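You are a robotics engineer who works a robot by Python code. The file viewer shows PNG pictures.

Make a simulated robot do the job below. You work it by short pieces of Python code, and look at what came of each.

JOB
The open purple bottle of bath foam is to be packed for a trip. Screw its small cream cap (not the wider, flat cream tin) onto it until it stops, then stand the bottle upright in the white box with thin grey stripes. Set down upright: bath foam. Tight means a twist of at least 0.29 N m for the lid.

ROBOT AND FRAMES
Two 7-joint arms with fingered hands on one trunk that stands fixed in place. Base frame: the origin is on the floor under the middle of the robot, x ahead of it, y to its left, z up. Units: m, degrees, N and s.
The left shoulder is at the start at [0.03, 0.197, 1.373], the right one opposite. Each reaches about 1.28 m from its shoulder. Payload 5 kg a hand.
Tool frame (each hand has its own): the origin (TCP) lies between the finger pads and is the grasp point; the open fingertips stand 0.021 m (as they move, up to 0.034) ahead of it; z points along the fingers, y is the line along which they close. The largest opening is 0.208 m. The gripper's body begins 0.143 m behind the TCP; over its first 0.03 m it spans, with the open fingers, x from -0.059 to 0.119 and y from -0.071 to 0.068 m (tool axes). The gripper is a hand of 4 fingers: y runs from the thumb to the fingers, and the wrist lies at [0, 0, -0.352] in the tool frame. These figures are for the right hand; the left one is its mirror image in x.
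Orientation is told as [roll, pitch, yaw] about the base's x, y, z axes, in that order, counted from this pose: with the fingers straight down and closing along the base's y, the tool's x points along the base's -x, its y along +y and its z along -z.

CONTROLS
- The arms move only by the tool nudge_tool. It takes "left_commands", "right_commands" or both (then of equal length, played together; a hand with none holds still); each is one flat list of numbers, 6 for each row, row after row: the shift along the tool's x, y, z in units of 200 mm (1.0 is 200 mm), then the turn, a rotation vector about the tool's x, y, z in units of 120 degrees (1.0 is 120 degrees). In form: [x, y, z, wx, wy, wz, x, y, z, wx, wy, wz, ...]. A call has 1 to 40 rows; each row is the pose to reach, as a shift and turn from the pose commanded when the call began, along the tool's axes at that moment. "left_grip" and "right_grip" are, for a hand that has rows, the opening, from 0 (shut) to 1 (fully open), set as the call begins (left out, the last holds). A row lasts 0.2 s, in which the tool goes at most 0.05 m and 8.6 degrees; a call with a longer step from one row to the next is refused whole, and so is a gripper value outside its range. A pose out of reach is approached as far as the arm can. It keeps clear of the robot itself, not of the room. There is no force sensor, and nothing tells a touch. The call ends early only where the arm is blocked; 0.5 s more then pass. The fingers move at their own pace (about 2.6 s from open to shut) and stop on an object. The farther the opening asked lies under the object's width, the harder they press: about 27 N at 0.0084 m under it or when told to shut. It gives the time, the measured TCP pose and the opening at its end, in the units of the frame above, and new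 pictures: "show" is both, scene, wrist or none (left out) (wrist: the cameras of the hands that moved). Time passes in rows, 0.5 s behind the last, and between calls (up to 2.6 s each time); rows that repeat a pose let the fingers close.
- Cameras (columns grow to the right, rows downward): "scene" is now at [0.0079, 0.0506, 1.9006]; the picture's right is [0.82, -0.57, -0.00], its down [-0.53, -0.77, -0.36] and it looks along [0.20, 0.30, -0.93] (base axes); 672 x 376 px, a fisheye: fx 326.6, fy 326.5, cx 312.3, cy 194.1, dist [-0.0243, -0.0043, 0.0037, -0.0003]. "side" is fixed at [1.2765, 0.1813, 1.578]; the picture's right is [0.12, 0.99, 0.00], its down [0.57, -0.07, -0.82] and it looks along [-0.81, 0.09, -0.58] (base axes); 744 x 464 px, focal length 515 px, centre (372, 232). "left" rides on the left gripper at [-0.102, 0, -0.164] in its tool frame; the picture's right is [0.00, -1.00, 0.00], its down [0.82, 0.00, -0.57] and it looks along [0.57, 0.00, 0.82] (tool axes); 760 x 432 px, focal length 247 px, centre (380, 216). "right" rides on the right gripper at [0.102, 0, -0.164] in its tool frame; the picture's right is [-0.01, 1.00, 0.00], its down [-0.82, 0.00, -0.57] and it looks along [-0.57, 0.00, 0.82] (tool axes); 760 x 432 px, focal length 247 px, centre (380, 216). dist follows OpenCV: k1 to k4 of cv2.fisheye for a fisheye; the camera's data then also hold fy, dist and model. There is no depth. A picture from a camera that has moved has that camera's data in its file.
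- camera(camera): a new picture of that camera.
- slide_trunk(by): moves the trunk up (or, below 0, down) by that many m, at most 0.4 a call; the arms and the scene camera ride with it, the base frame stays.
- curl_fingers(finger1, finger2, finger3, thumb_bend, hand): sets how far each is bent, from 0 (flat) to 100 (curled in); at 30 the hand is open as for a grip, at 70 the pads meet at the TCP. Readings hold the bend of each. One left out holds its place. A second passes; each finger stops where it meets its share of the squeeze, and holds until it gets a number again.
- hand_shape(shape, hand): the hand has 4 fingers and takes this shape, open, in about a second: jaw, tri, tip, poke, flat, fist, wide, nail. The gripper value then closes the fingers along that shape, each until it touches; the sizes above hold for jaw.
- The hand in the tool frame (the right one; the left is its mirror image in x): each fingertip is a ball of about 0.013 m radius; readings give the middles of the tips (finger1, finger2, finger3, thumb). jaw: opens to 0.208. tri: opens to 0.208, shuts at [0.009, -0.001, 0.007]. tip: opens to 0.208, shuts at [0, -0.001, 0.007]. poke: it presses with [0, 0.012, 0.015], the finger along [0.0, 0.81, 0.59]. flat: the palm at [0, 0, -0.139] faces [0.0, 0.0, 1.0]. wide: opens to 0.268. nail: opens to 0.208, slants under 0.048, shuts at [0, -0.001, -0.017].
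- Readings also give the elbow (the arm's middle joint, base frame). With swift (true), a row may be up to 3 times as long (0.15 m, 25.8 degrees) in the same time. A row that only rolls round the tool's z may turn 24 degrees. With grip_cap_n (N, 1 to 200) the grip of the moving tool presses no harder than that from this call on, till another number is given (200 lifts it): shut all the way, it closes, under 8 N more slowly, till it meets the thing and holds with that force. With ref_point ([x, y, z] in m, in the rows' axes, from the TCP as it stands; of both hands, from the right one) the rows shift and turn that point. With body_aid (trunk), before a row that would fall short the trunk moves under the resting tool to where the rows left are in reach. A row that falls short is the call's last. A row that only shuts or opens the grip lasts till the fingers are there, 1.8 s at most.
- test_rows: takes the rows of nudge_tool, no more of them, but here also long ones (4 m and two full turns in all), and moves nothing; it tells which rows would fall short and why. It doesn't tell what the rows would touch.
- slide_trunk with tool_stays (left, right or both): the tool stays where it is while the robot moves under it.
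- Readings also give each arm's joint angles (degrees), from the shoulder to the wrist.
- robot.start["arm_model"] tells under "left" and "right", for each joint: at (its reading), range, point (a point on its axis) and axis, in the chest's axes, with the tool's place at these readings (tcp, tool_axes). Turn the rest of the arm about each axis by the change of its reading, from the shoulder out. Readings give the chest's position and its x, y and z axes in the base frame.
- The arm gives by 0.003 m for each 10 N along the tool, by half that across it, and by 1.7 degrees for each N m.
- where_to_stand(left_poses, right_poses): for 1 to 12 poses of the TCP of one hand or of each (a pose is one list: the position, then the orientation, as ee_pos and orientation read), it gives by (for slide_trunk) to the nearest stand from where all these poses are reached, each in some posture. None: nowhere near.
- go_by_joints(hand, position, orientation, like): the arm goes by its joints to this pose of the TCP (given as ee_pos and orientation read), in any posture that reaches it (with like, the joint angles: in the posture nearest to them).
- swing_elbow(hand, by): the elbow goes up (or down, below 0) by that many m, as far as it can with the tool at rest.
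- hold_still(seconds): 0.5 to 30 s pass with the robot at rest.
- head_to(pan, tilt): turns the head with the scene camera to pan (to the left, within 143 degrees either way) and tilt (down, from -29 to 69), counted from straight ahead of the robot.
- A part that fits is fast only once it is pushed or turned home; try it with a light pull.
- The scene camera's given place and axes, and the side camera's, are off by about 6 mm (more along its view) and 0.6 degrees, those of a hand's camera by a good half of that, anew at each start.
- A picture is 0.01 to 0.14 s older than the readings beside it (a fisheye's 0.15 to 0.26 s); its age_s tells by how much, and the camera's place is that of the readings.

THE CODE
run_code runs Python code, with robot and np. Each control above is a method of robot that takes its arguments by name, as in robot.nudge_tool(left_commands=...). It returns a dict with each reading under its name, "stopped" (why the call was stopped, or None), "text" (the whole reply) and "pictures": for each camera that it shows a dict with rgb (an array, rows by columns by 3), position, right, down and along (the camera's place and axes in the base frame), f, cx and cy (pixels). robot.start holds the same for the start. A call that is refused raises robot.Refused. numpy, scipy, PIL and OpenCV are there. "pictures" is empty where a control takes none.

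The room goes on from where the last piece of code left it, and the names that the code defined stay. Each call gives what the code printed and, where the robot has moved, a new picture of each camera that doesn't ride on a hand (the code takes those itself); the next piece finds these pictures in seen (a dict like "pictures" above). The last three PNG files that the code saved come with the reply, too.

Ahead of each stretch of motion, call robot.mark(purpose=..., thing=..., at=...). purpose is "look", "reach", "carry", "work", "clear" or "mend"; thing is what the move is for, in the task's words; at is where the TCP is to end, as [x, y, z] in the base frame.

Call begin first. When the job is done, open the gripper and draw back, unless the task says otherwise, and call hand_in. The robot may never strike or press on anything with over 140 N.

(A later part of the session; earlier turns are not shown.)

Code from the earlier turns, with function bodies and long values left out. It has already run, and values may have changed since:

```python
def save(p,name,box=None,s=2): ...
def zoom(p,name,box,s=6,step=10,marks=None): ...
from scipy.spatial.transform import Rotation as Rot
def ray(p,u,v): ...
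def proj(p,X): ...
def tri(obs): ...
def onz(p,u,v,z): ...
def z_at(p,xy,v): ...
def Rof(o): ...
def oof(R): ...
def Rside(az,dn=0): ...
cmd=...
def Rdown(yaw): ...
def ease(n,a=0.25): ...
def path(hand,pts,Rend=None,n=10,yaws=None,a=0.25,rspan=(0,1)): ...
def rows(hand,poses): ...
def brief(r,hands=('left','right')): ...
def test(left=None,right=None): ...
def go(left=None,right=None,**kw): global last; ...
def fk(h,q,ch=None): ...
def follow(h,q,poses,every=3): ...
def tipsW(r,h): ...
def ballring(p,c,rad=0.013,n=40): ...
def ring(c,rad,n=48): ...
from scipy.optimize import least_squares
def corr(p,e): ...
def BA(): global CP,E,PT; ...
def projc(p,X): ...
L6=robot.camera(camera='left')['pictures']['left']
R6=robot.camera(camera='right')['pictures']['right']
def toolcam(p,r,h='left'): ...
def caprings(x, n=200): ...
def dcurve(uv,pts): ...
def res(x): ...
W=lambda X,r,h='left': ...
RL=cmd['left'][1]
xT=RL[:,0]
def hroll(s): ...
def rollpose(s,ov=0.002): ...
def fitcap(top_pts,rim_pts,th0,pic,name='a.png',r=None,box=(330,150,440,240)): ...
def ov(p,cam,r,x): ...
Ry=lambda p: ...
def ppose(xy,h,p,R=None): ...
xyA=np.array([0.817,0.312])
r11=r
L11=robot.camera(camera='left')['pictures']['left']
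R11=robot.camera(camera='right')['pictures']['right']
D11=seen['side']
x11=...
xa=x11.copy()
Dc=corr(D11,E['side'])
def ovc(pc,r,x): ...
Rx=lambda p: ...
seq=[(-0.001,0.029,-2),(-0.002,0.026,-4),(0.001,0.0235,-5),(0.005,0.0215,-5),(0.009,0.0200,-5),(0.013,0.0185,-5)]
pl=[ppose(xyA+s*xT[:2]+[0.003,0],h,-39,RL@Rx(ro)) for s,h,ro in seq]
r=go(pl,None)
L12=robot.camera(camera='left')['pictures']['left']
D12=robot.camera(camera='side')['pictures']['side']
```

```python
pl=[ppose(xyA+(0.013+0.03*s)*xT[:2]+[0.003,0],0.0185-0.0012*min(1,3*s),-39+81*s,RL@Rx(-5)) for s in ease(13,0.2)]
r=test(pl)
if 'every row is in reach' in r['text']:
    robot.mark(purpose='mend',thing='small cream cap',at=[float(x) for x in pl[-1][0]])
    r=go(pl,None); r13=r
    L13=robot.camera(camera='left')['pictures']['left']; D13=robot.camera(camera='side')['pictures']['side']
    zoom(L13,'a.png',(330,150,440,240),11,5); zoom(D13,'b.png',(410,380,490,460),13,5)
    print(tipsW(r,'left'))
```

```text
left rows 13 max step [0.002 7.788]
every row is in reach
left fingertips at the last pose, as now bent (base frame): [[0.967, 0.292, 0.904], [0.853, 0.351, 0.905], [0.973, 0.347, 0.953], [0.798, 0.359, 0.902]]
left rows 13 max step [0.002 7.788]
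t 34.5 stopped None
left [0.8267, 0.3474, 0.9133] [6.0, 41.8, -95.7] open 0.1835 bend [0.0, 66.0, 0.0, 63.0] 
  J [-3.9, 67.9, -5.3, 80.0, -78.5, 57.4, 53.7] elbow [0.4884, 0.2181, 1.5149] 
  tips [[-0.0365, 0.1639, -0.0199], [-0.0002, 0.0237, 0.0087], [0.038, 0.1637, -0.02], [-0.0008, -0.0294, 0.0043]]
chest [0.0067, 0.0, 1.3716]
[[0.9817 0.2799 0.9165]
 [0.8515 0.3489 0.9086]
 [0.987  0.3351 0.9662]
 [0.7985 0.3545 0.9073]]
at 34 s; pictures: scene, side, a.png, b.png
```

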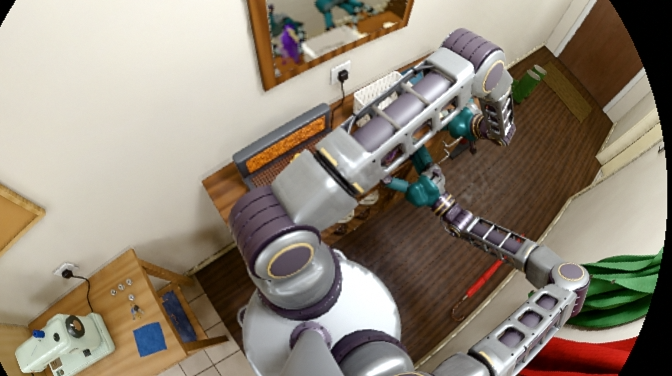

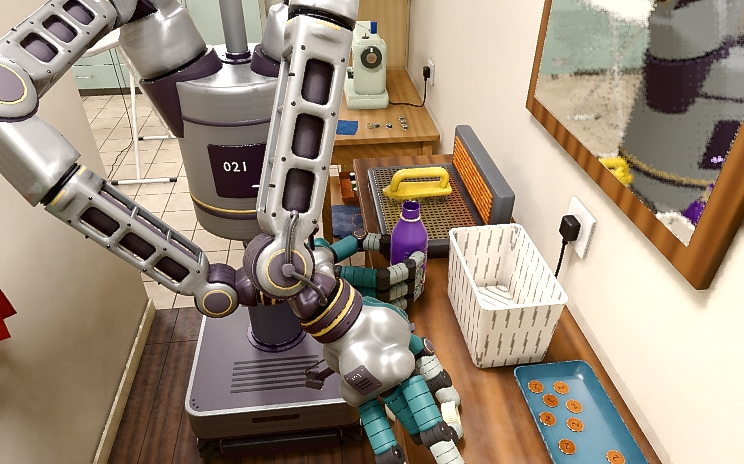

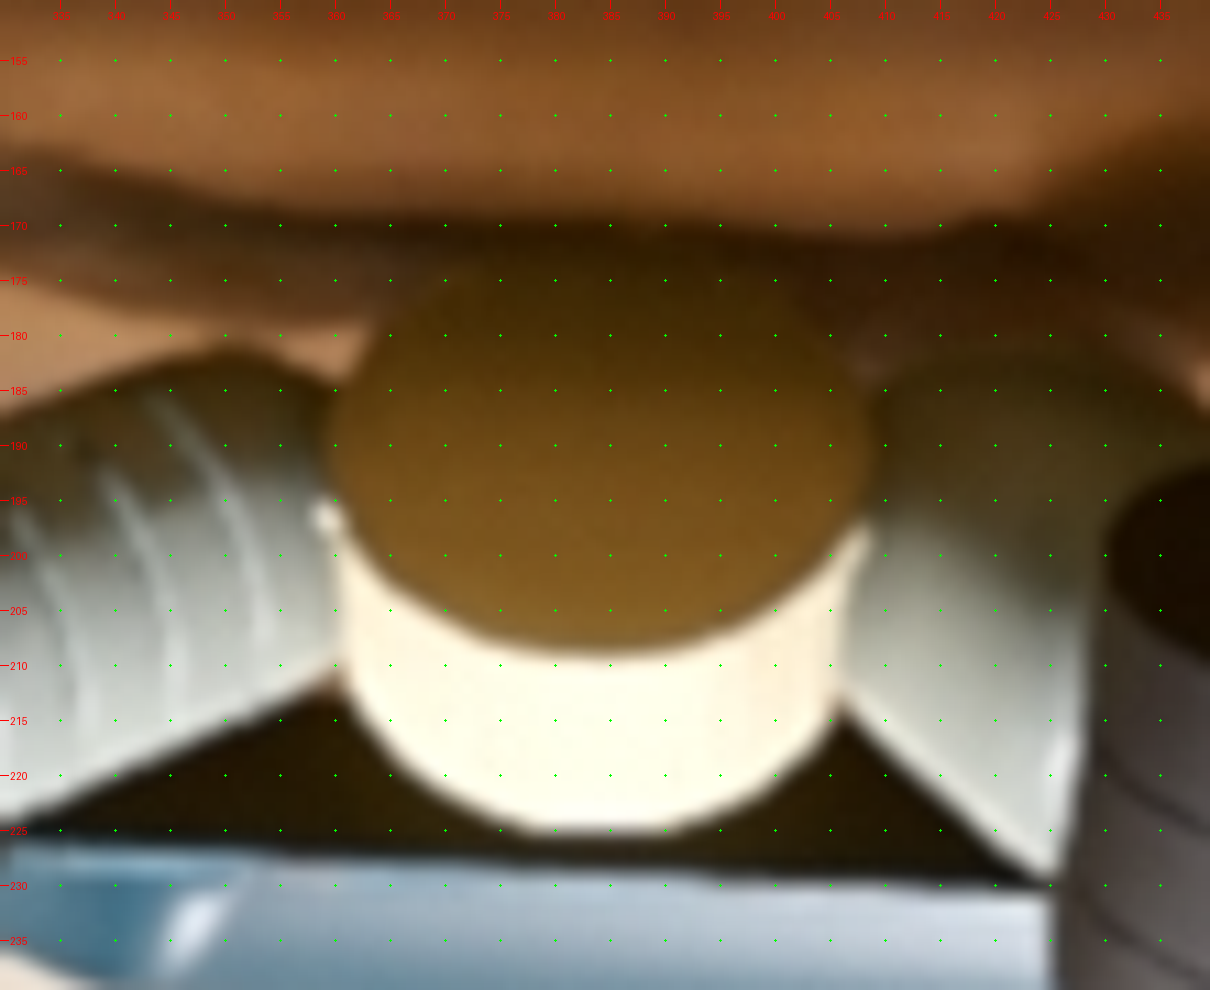

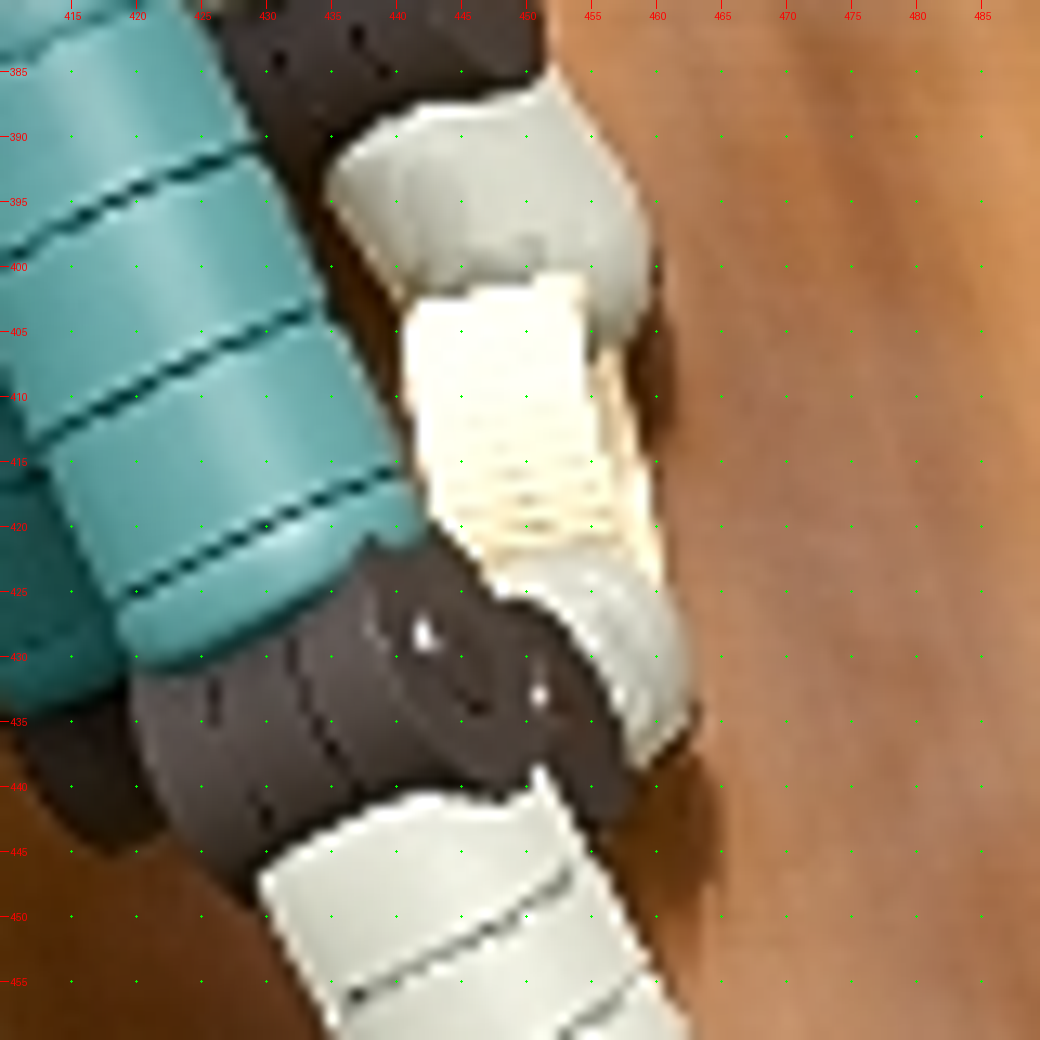

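```python
xyS=xyA+0.043*xT[:2]+[0.003,0]; xyB=np.array([0.823,0.328])
ss=ease(13,0.2)
pl=[ppose(xyS,0.025,41,RL@Rx(-5))]+[ppose(xyS+(xyB-xyS)*s,np.interp(s,[0,0.15,0.8,1],[0.028,0.032,0.030,0.0235]),41-76*s,RL@Rx(-5*(1-s))) for s in ss]+[ppose(xyB+[0,0.002],0.019,-35)]
r=test(pl)
if 'every row is in reach' in r['text']:
    robot.mark(purpose='mend',thing='small cream cap',at=[float(x) for x in pl[-1][0]])
    r=go(pl,None); r14=r
    L14=robot.camera(camera='left')['pictures']['left']; D14=robot.camera(camera='side')['pictures']['side']
    zoom(L14,'a.png',(330,150,440,240),11,5); zoom(D14,'b.png',(400,380,480,460),13,5)
    print(tipsW(r,'left'))
```

```text
left rows 15 max step [0.008 7.323]
every row is in reach
left fingertips at the last pose, as now bent (base frame): [[0.981, 0.287, 0.948], [0.847, 0.325, 0.904], [0.992, 0.346, 0.906], [0.793, 0.337, 0.908]]
left rows 15 max step [0.008 7.323]
t 37.9 stopped None
left [0.8238, 0.3345, 0.9126] [-0.2, -35.4, -99.5] open 0.1864 bend [0.0, 66.0, 0.0, 63.0] 
  J [34.1, 79.5, 37.2, 33.9, -25.3, 82.7, -24.9] elbow [0.4422, 0.4432, 1.339] 
  tips [[-0.0365, 0.1639, -0.0199], [0.0003, 0.023, 0.0073], [0.038, 0.1637, -0.02], [0.0007, -0.0327, 0.0049]]
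chest [0.0062, 0.0021, 1.3693]
[[0.9825 0.2891 0.9495]
 [0.8458 0.3267 0.9064]
 [0.9923 0.3491 0.9064]
 [0.7912 0.3377 0.9083]]
at 38 s; pictures: scene, side, a.png, b.png
```

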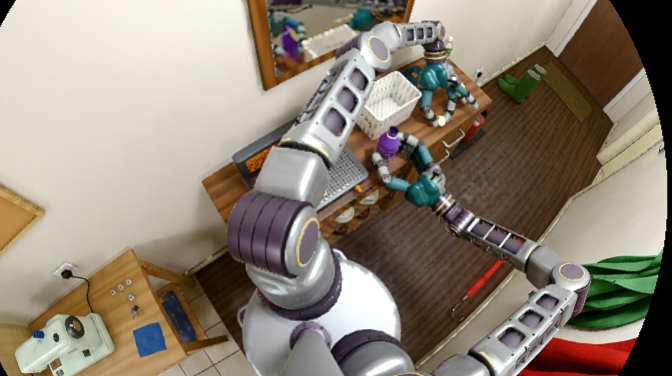

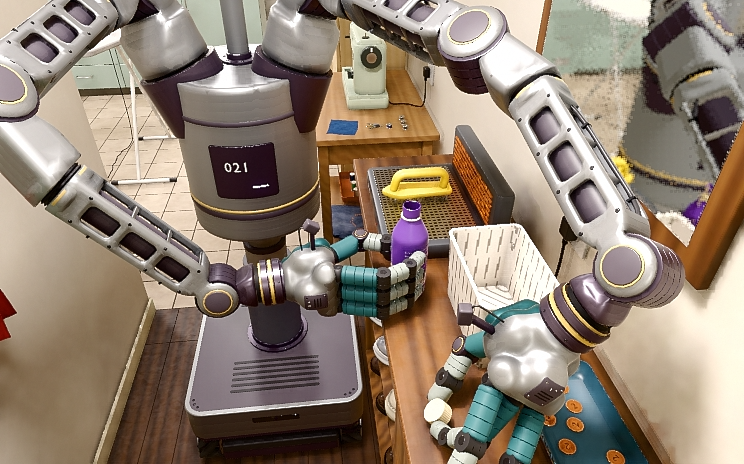

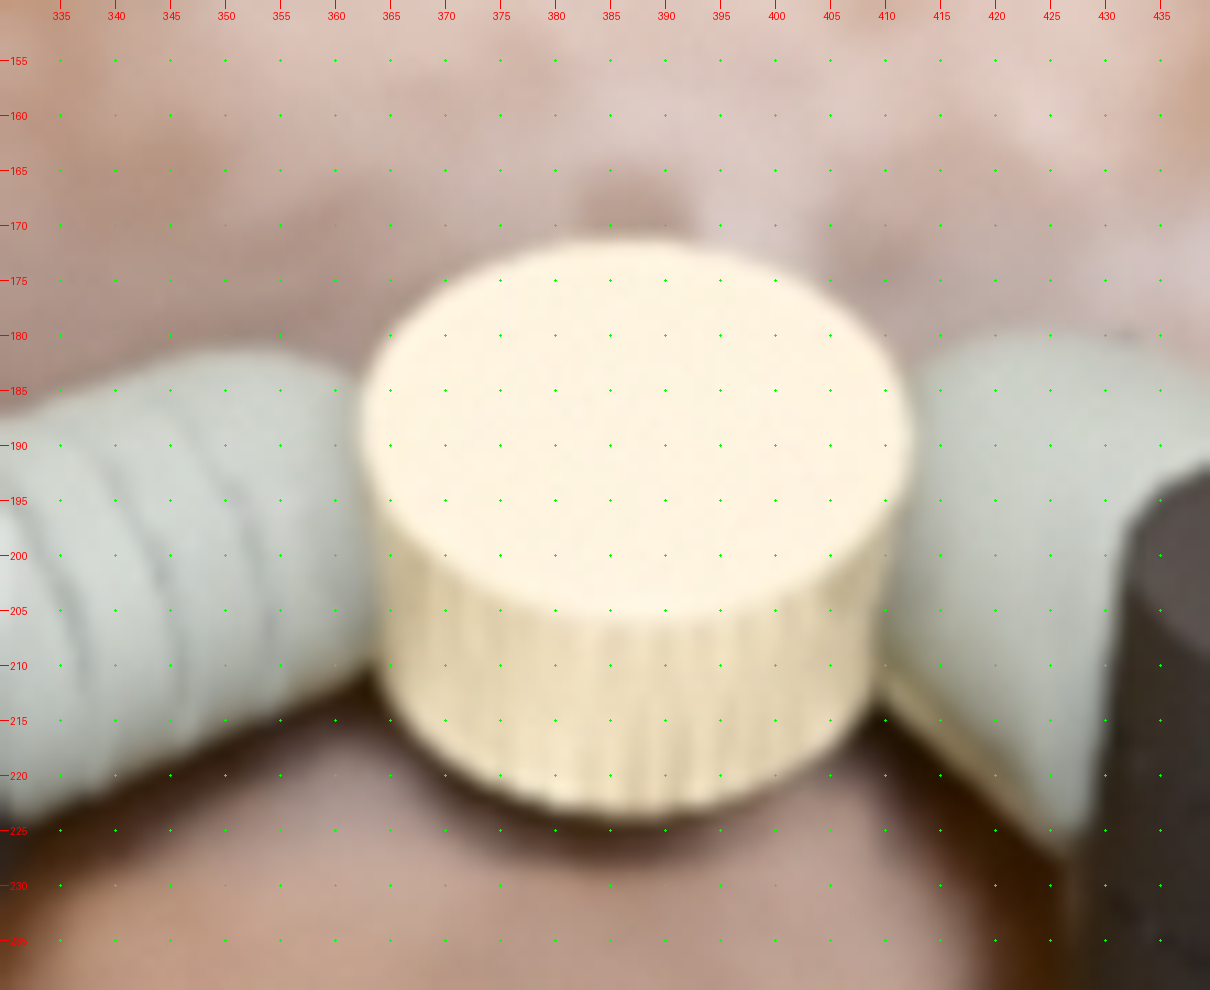

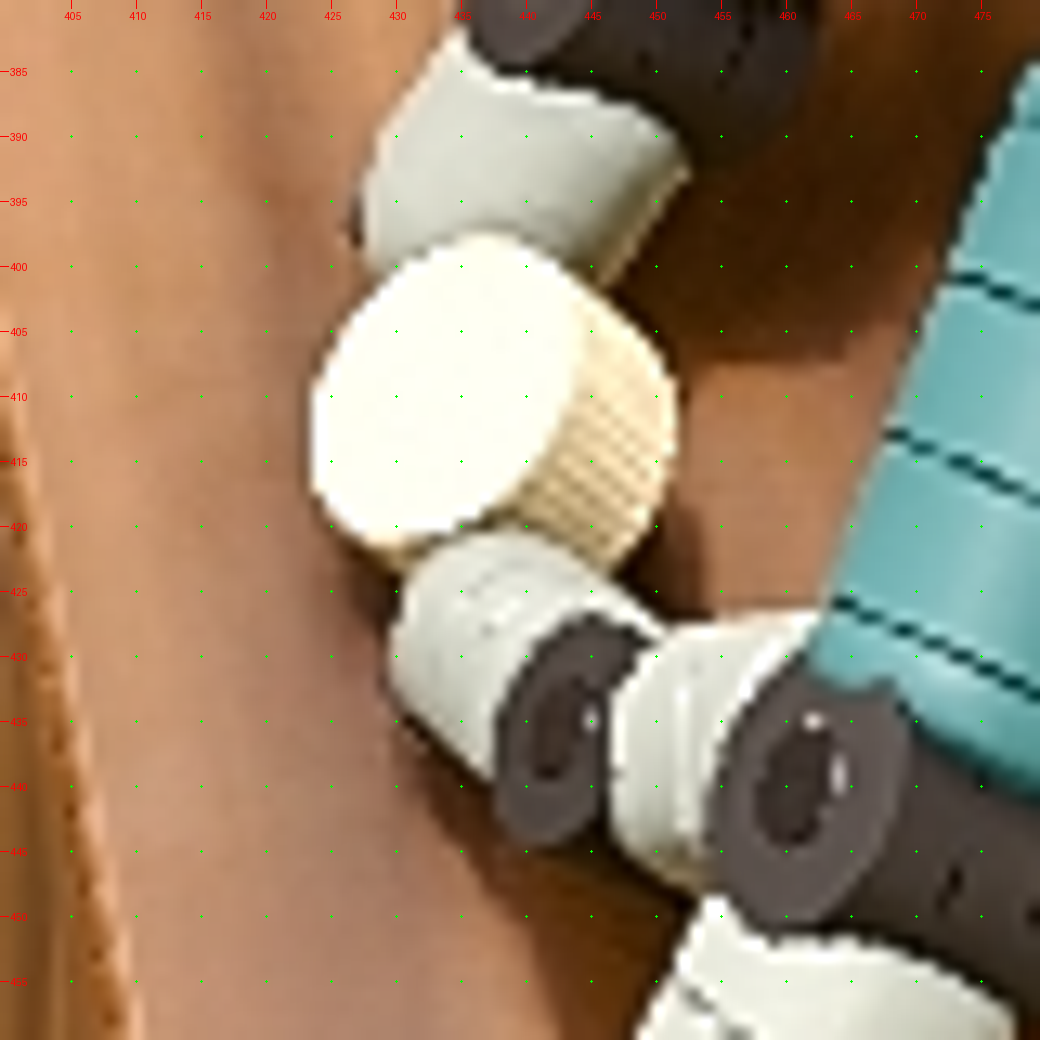

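```python
r=go([cmd['left']],None,left_grip=0.28); r15=r
L15=robot.camera(camera='left')['pictures']['left']; D15=robot.camera(camera='side')['pictures']['side']
zoom(L15,'a.png',(310,150,460,250),8,5); zoom(D15,'b.png',(400,380,480,460),13,5)
```

```text
left rows 1 max step [0 0]
t 39.8 stopped None
left [0.8239, 0.3345, 0.9123] [-0.5, -35.3, -99.5] open 0.0618 bend [0.0, 59.0, 0.0, 57.0] 
  J [34.0, 79.5, 37.1, 33.9, -25.4, 82.8, -24.8] elbow [0.4395, 0.4432, 1.3367] 
  tips [[-0.0365, 0.1639, -0.0199], [-0.0009, 0.0415, 0.0086], [0.038, 0.1637, -0.02], [0.0004, -0.0488, 0.0057]]
chest [0.0062, 0.002, 1.3693]
at 40 s; pictures: scene, side, a.png, b.png
```

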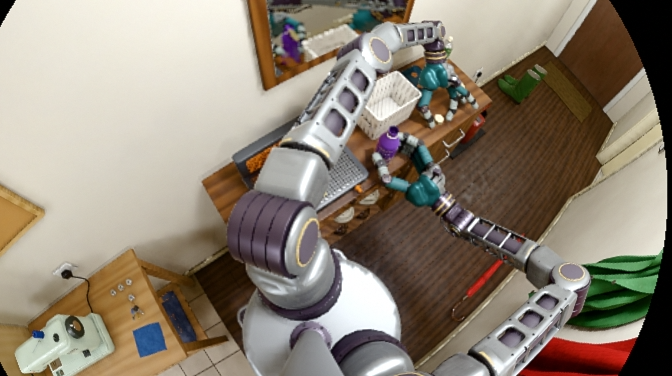

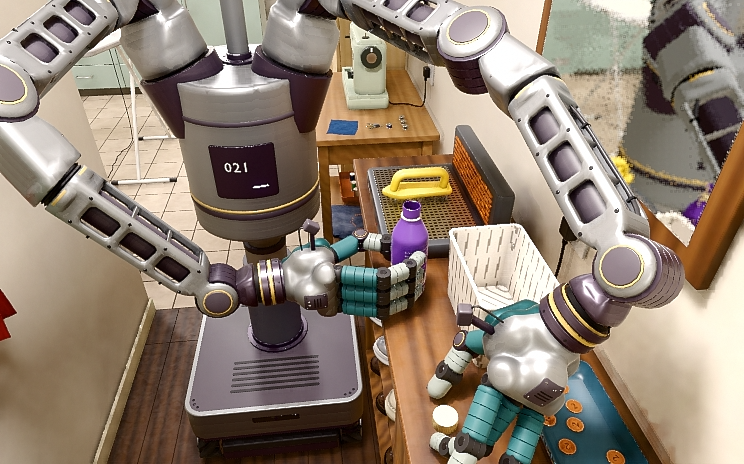

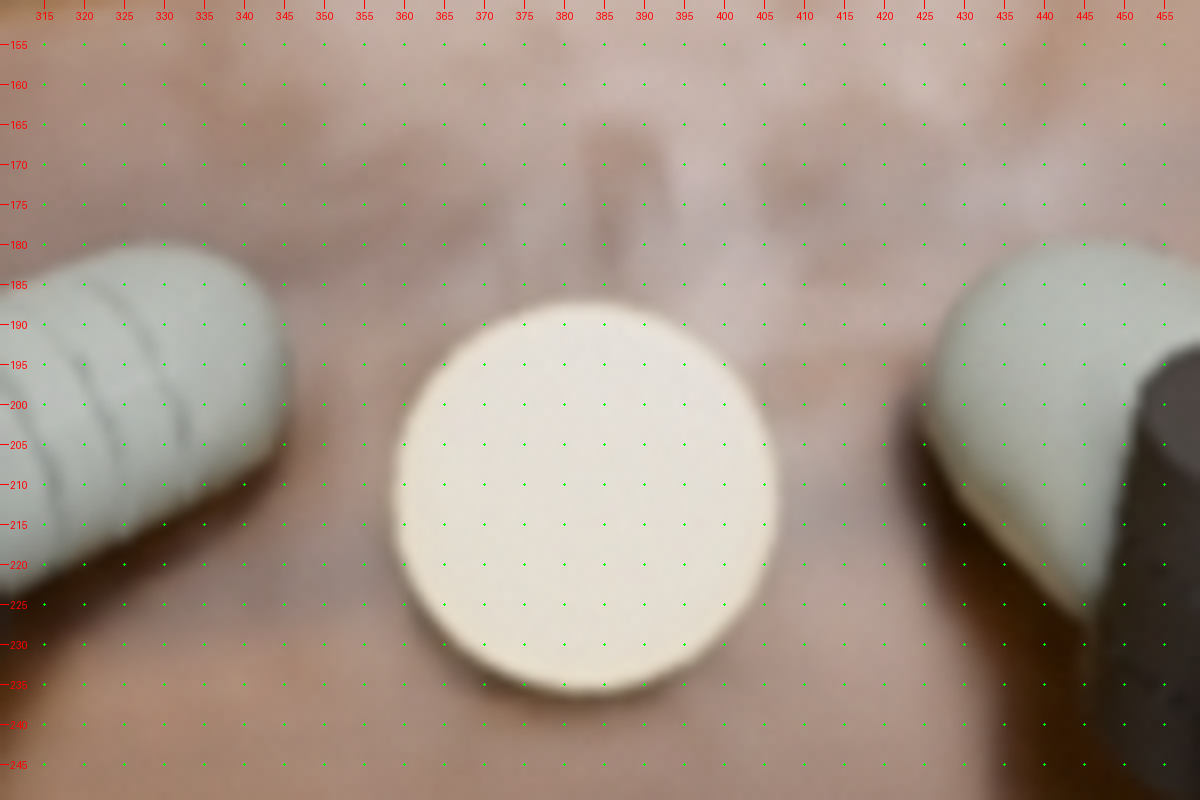

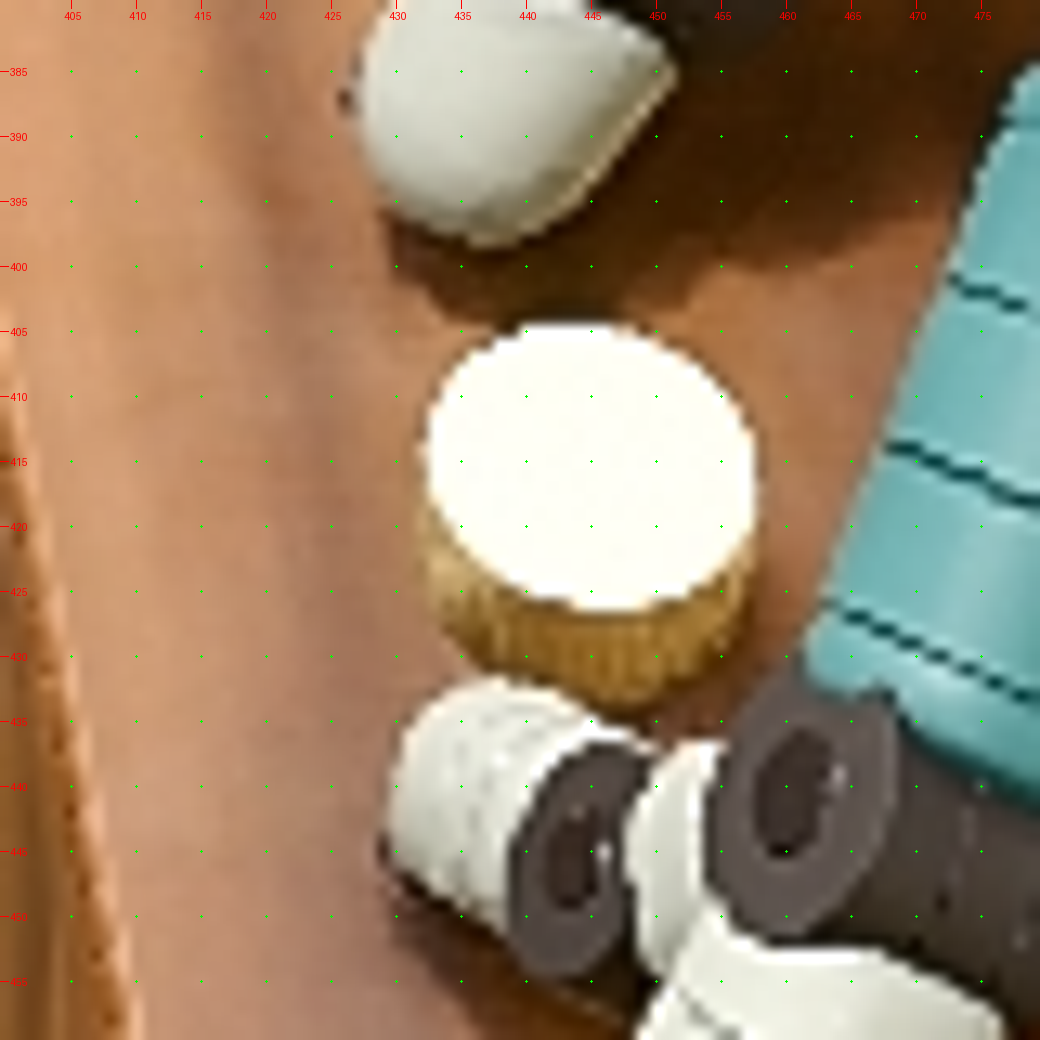

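```python
L15c=corr(L15,E['left']); D15c=corr(D15,E['side'])
print(onz(L15c,383.1,212.2,0.9061),onz(D15c,445.5,415.8,0.9061),tri([(L15c,383.1,212.2),(D15c,445.5,415.8)]))
C2=onz(L15c,383.1,212.2,0.9061)
xyC=C2[:2]+0.002*RL[:2,1]; xyN=xyB+[0,0.002]
pl=[ppose(xyN+(xyC-xyN)*s,np.interp(s,[0,0.5,1],[0.021,0.022,0.0142]),-35*(1-min(1,s*1.08))) for s in ease(7)]
robot.mark(purpose='mend',thing='small cream cap',at=[float(x) for x in pl[-1][0]])
print(pl[-1][0])
r=go(pl,None); r16=r
L16=robot.camera(camera='left')['pictures']['left']; R16=robot.camera(camera='right')['pictures']['right']
L16c=corr(L16,E['left']); R16c=corr(R16,E['right'])
zoom(L16,'a.png',(310,150,460,250),8,5,np.vstack([projc(L16c,ring(C2,0.019))]+[ballring(L16c,t)-.5 for t in tipsW(r,'left')])); zoom(R16,'b.png',(640,200,760,330),8,10,np.vstack([projc(R16c,ring(C2,0.019)),projc(R16c,ring(C2-[0,0,.0193],0.019))]+[ballring(R16c,t)-.5 for t in tipsW(r,'left')]))
print(tipsW(r,'left'))
```

```text
[0.8237 0.3423 0.9061] [0.8245 0.342  0.9061] (array([0.8237, 0.3423, 0.9048]), array([0., 0.]))
[0.8257 0.342  0.9072]
left rows 7 max step [0.003 7.2  ]
t 41.5 stopped None
left [0.8255, 0.3393, 0.9126] [-0.2, 0.1, -99.6] open 0.0584 bend [0.0, 59.0, 0.0, 59.0] 
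  J [23.2, 62.8, 20.8, 68.1, -47.9, 55.9, 6.0] elbow [0.4454, 0.4083, 1.4913] 
  tips [[-0.0366, 0.163, -0.0198], [-0.0009, 0.0415, 0.0086], [0.038, 0.1637, -0.02], [-0.0006, -0.044, 0.0057]]
chest [0.0054, 0.0001, 1.3741]
[[0.9802 0.276  0.9318]
 [0.8662 0.3315 0.9039]
 [0.9933 0.3494 0.9321]
 [0.782  0.3461 0.9071]]
at 42 s; pictures: scene, side, a.png, b.png
```

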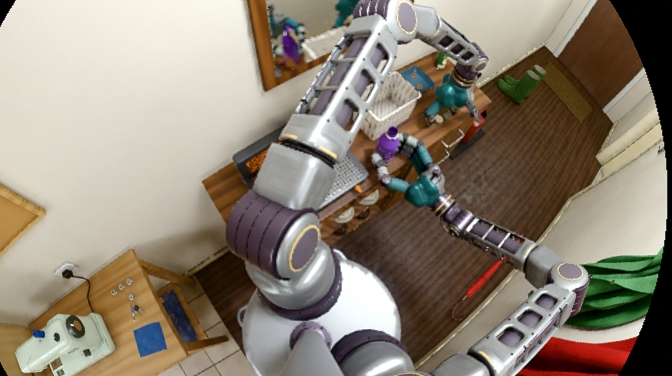

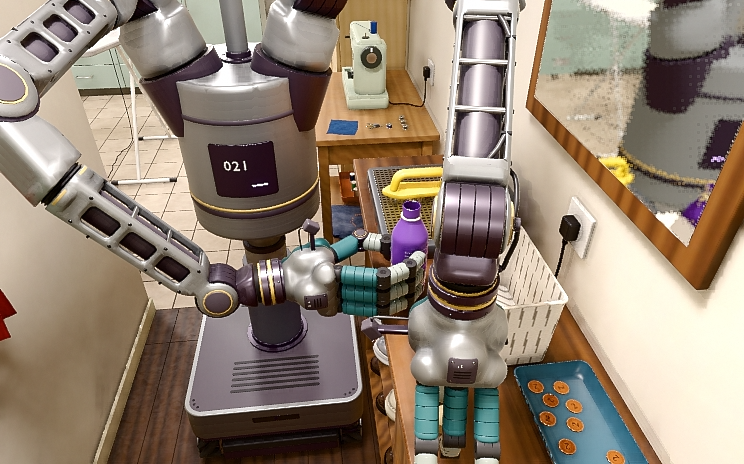

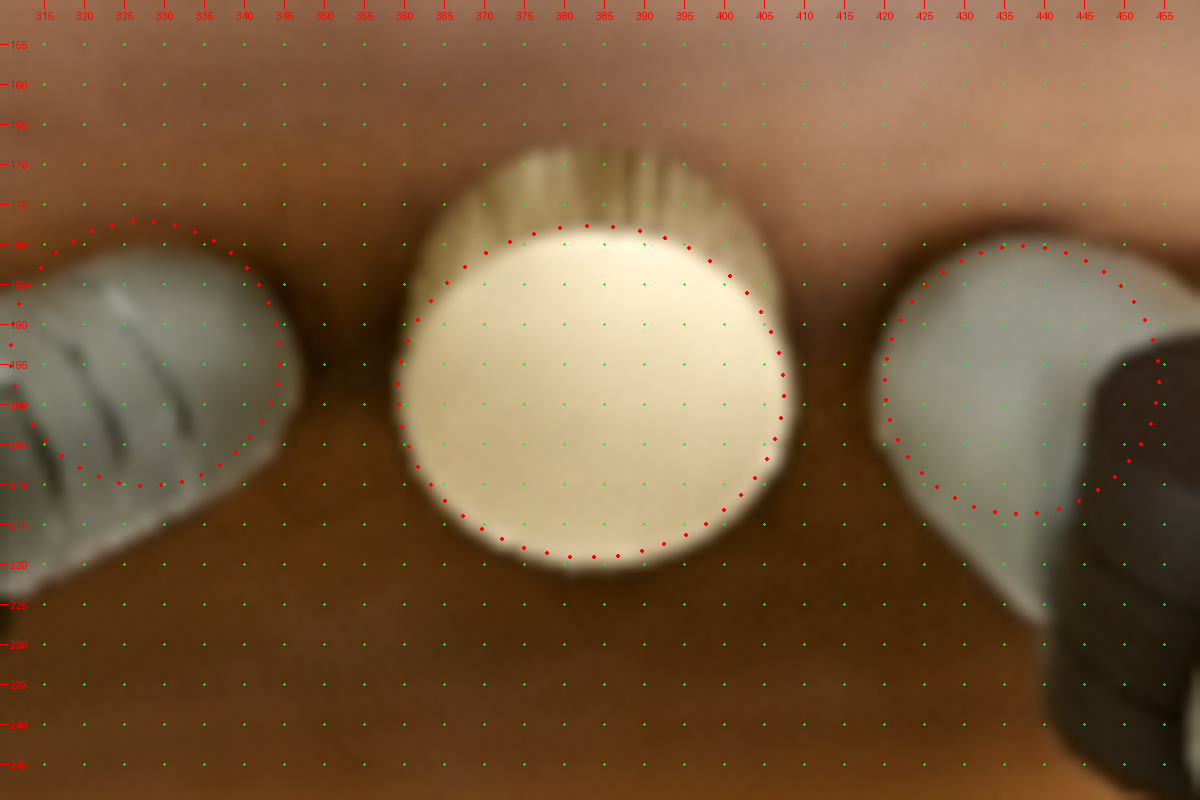

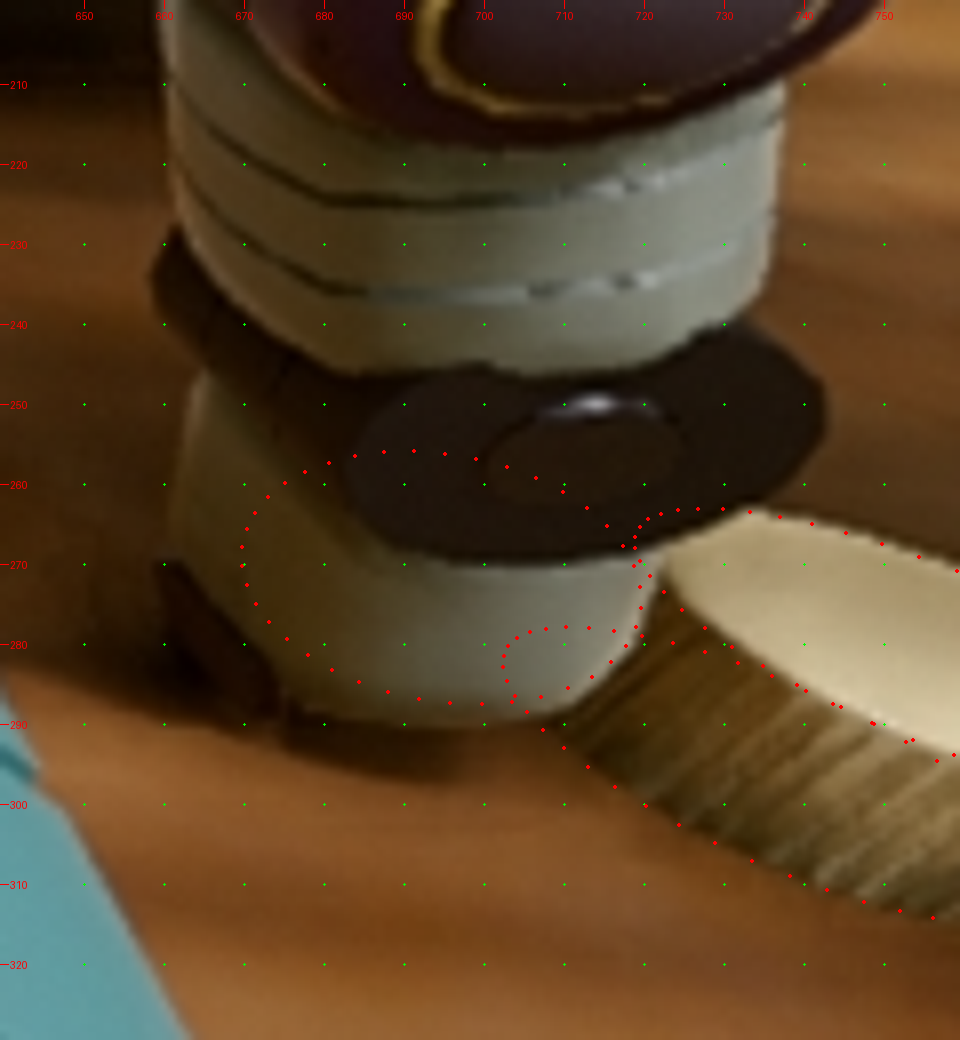

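```python
g=np.r_[cmd['left'][0][:2]+[-0.0005,0],0.9112]
r=go([(g,RL)]*7,None,left_grip=0,grip_cap_n=3); r17=r
```

```text
left rows 7 max step [0.004 0.   ]
t 43.4 stopped None
left [0.8248, 0.3417, 0.9111] [-0.1, -0.1, -99.8] open 0.0352 bend [8.0, 64.0, 10.0, 63.0] 
  J [23.4, 62.5, 20.9, 68.5, -47.8, 55.8, 5.7] elbow [0.4457, 0.412, 1.494] 
  tips [[-0.0373, 0.1497, -0.0067], [0.0004, 0.0292, 0.0069], [0.0367, 0.1483, -0.0084], [-0.0002, -0.0328, 0.0049]]
chest [0.0062, 0.0022, 1.3735]
at 43 s; pictures: scene, side
```

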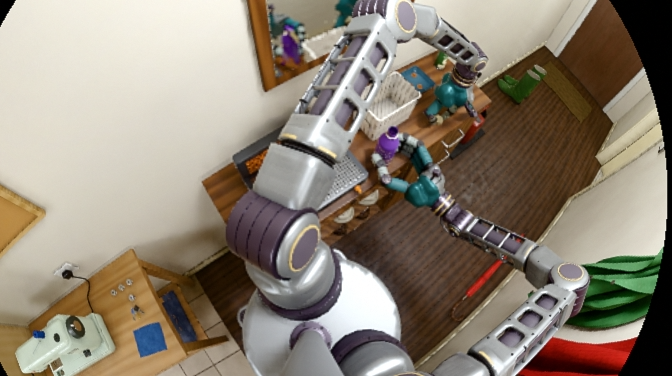

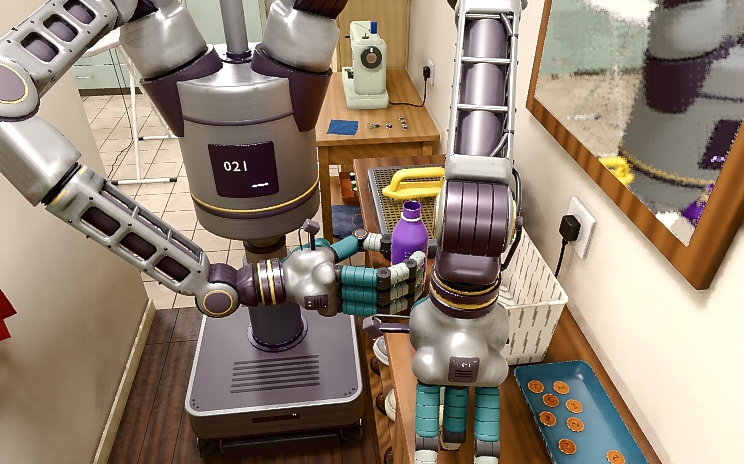

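```python
L17=robot.camera(camera='left')['pictures']['left']; R17=robot.camera(camera='right')['pictures']['right']
zoom(L17,'a.png',(330,150,440,240),11,5); zoom(R17,'b.png',(640,200,760,330),8,10)
```

```text
at 43 s; pictures: a.png, b.png
```

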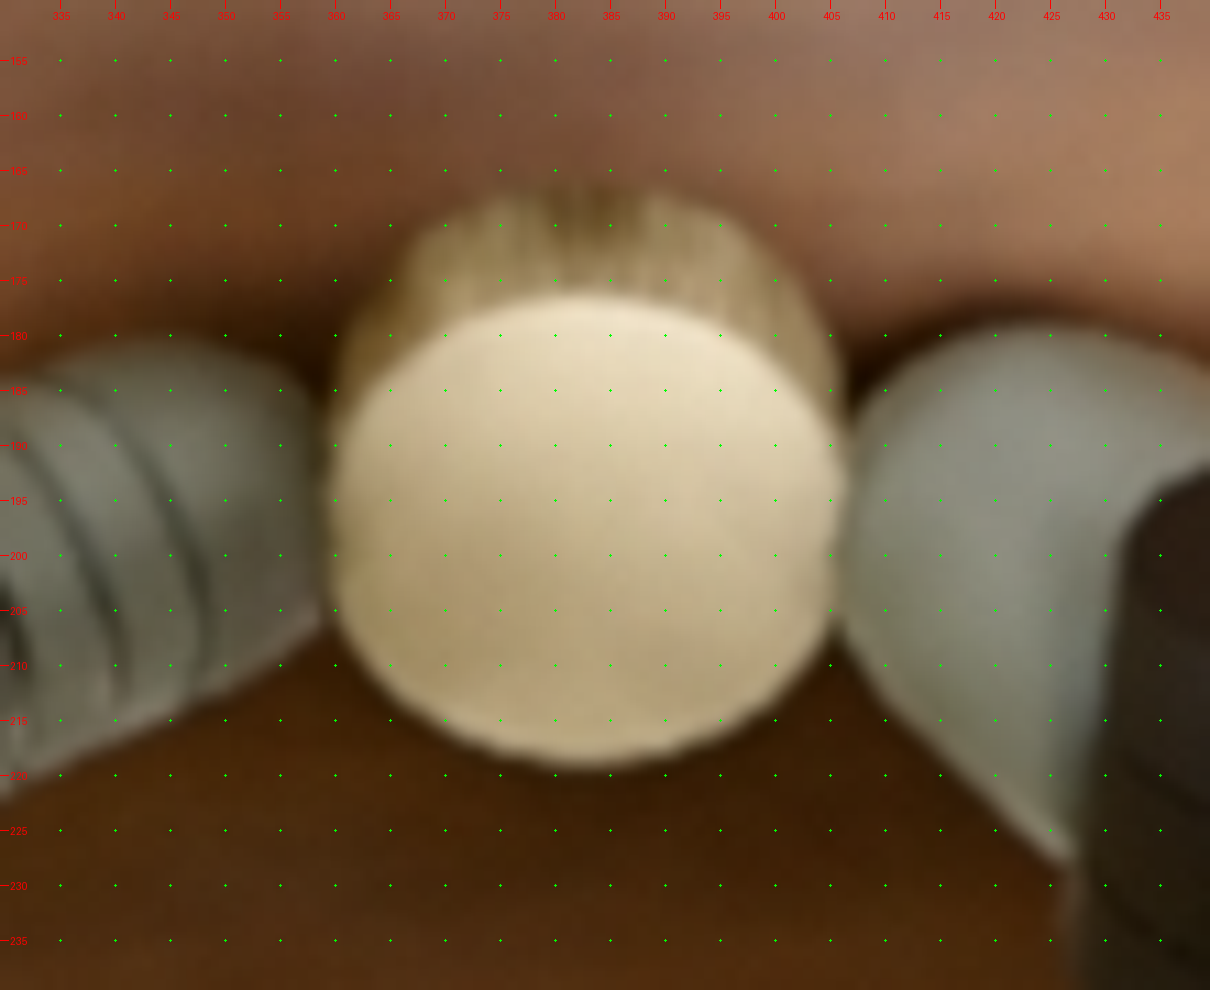

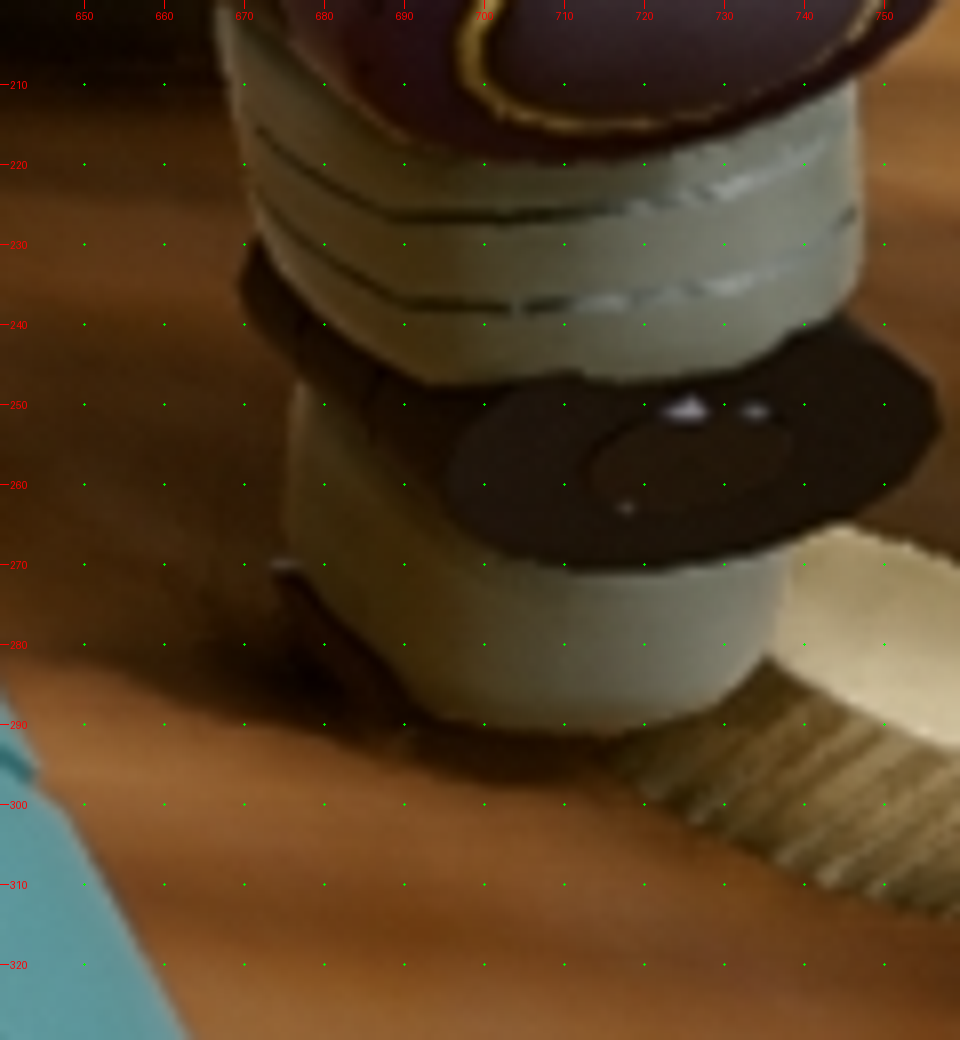

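```python
robot.mark(purpose='carry',thing='small cream cap',at=[0.5155,0.3385,1.10])
pl=[(g+[0,0,dz],RL) for dz in(0.004,0.011,0.019,0.027,0.033)]
r=go(pl,None); r18=r
L18=robot.camera(camera='left')['pictures']['left']; R18=robot.camera(camera='right')['pictures']['right']
zoom(L18,'a.png',(330,150,440,240),11,5); zoom(R18,'b.png',(640,170,760,320),7,10)
```

```text
left rows 5 max step [0.008 0.   ]
t 44.9 stopped None
left [0.824, 0.3414, 0.9461] [0.1, -0.1, -99.9] open 0.0351 bend [7.0, 64.0, 11.0, 63.0] 
  J [23.0, 59.7, 21.2, 69.9, -46.7, 57.1, 5.5] elbow [0.432, 0.4129, 1.5154] 
  tips [[-0.037, 0.1517, -0.0077], [0.0004, 0.0292, 0.0069], [0.0369, 0.1471, -0.0061], [-0.0002, -0.0328, 0.0049]]
chest [0.0062, 0.0022, 1.3735]
at 45 s; pictures: scene, side, a.png, b.png
```

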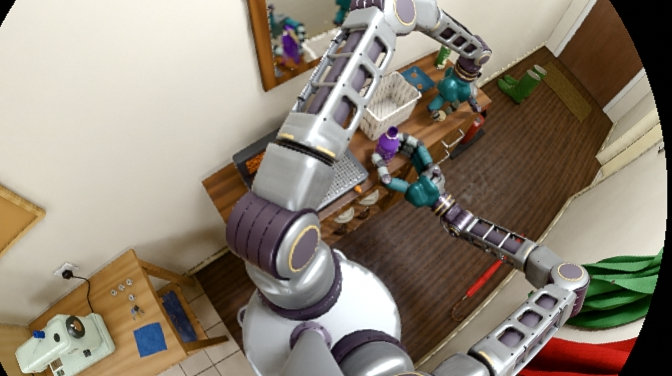

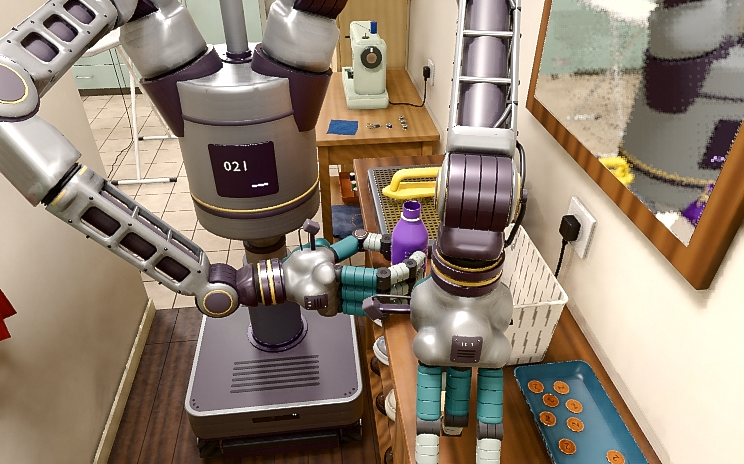

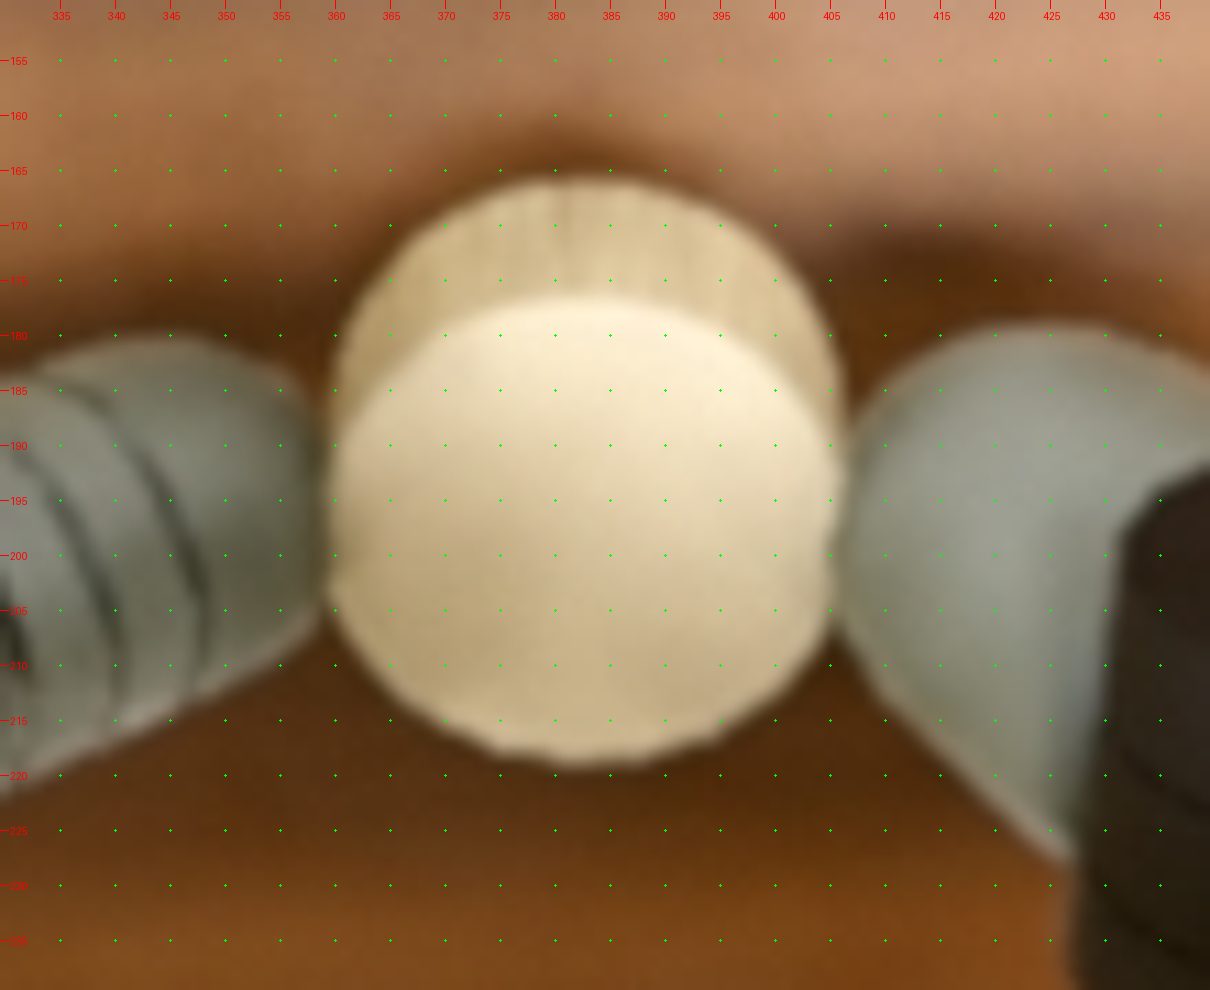

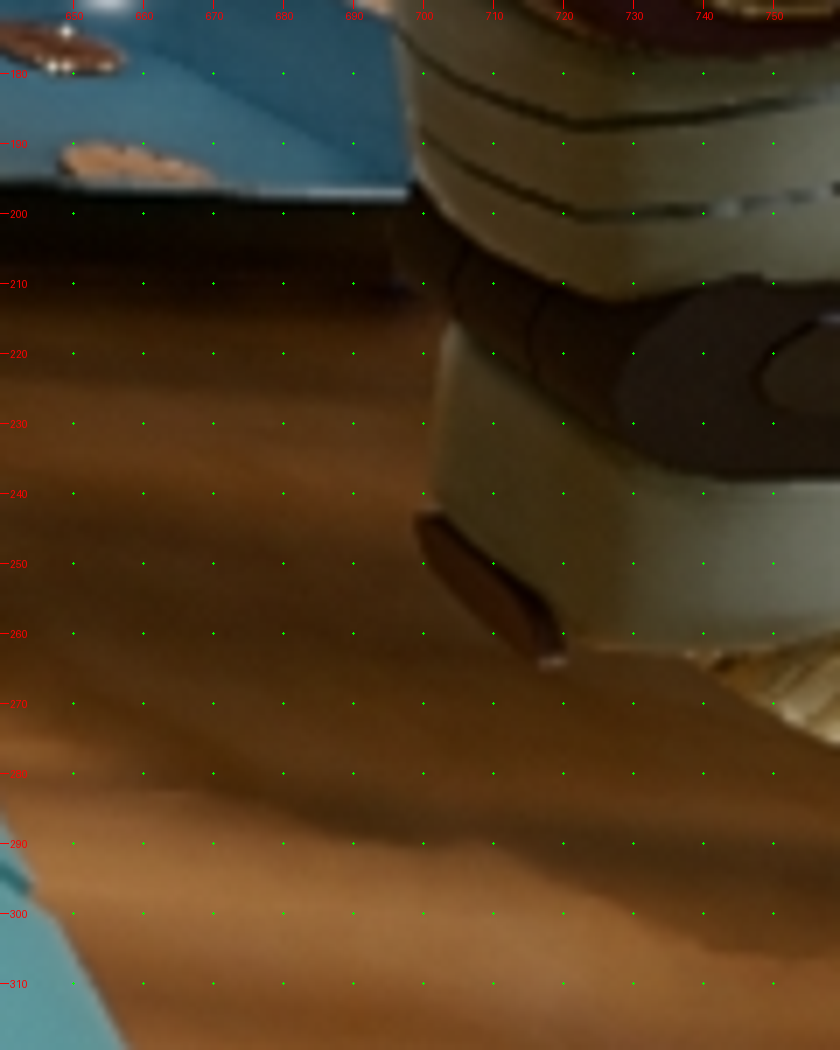

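```python
L6c=corr(L6,E['left']); R6c=corr(R6,E['right'])
def fitring(pc,pts,z,rad,c0):
    o=least_squares(lambda x: dcurve(projc(pc,ring([x[0],x[1],z],rad,120)),pts),c0,x_scale=.001); return o.x,o.cost
print(fitring(L6c,[(383,159.2),(375,161),(369.5,165.5),(366.5,172),(391,161.3),(397,166),(400,173)],1.0861,0.0158,[0.515,0.338]))
g_=R6['rgb'][20].astype(int); pu=np.where((g_[:,2]>g_[:,1]+30))[0]; print(pu.min(),pu.max())
o_,d_=ray(R6c,(pu.min()+pu.max())/2+.5,20.5); print(o_+d_*(0.338-o_[1])/d_[1])
pl=path('left',[[0.815,0.341,1.04],[0.70,0.341,1.14],[0.5155,0.3385,1.132]],yaws=162,n=29,rspan=(0.14,0.97),a=0.13)
for p_,R_ in pl[::3]: print(p_.round(3),oof(R_)[2].round(0),(p_+R_@[0.037,0.15,0.01]).round(3),(p_+R_@[-0.037,0.15,0.01]).round(3))
r=test(pl)
if 'every row is in reach' in r['text']:
    r=go(pl,None); r19=r
    L19=robot.camera(camera='left')['pictures']['left']; D19=robot.camera(camera='side')['pictures']['side']
    zoom(L19,'a.png',(330,130,440,230),11,5); zoom(D19,'b.png',(380,165,440,235),14,5)
```

```text
(array([0.5149, 0.3389]), np.float64(0.054089189920603055))
346 402
[0.5148 0.338  1.0765]
[0.825 0.342 0.947] -100.0 [0.979 0.352 0.937] [0.966 0.279 0.937]
[0.823 0.341 0.984] -100.0 [0.978 0.352 0.974] [0.965 0.279 0.974]
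[0.816 0.341 1.033] -88.0 [0.965 0.384 1.023] [0.968 0.31  1.023]
[0.796 0.341 1.077] -64.0 [0.915 0.439 1.067] [0.947 0.372 1.067]
[0.754 0.341 1.119] -41.0 [0.825 0.478 1.109] [0.88  0.429 1.109]
[0.705 0.341 1.14 ] -18.0 [0.716 0.495 1.13 ] [0.787 0.472 1.13 ]
[0.659 0.341 1.14 ] 5.0 [0.609 0.487 1.13 ] [0.683 0.494 1.13 ]
[0.609 0.34  1.139] 28.0 [0.506 0.455 1.129] [0.571 0.49  1.129]
[0.555 0.339 1.136] 52.0 [0.415 0.403 1.126] [0.461 0.461 1.126]
[0.518 0.339 1.132] 62.0 [0.368 0.376 1.122] [0.403 0.442 1.122]
left rows 29 max step [0.02  7.736]
every row is in reach
left fingertips at the last pose, as now bent (base frame): [[0.399, 0.442, 1.14], [0.489, 0.352, 1.124], [0.368, 0.375, 1.138], [0.544, 0.323, 1.127]]
left rows 29 max step [0.02  7.736]
t 51.2 stopped None
left [0.5147, 0.3397, 1.1315] [0.1, 0.4, 61.6] open 0.0351 bend [7.0, 64.0, 11.0, 63.0] 
  J [2.4, 14.4, -9.7, 123.1, -26.1, 41.7, 159.4] elbow [0.1889, 0.3634, 1.7938] 
  tips [[-0.0369, 0.151, -0.0091], [0.0004, 0.0292, 0.0069], [0.0373, 0.1459, -0.0047], [-0.0002, -0.0328, 0.0049]]
chest [0.0049, 0.0017, 1.3702]
at 51 s; pictures: scene, side, a.png, b.png
```

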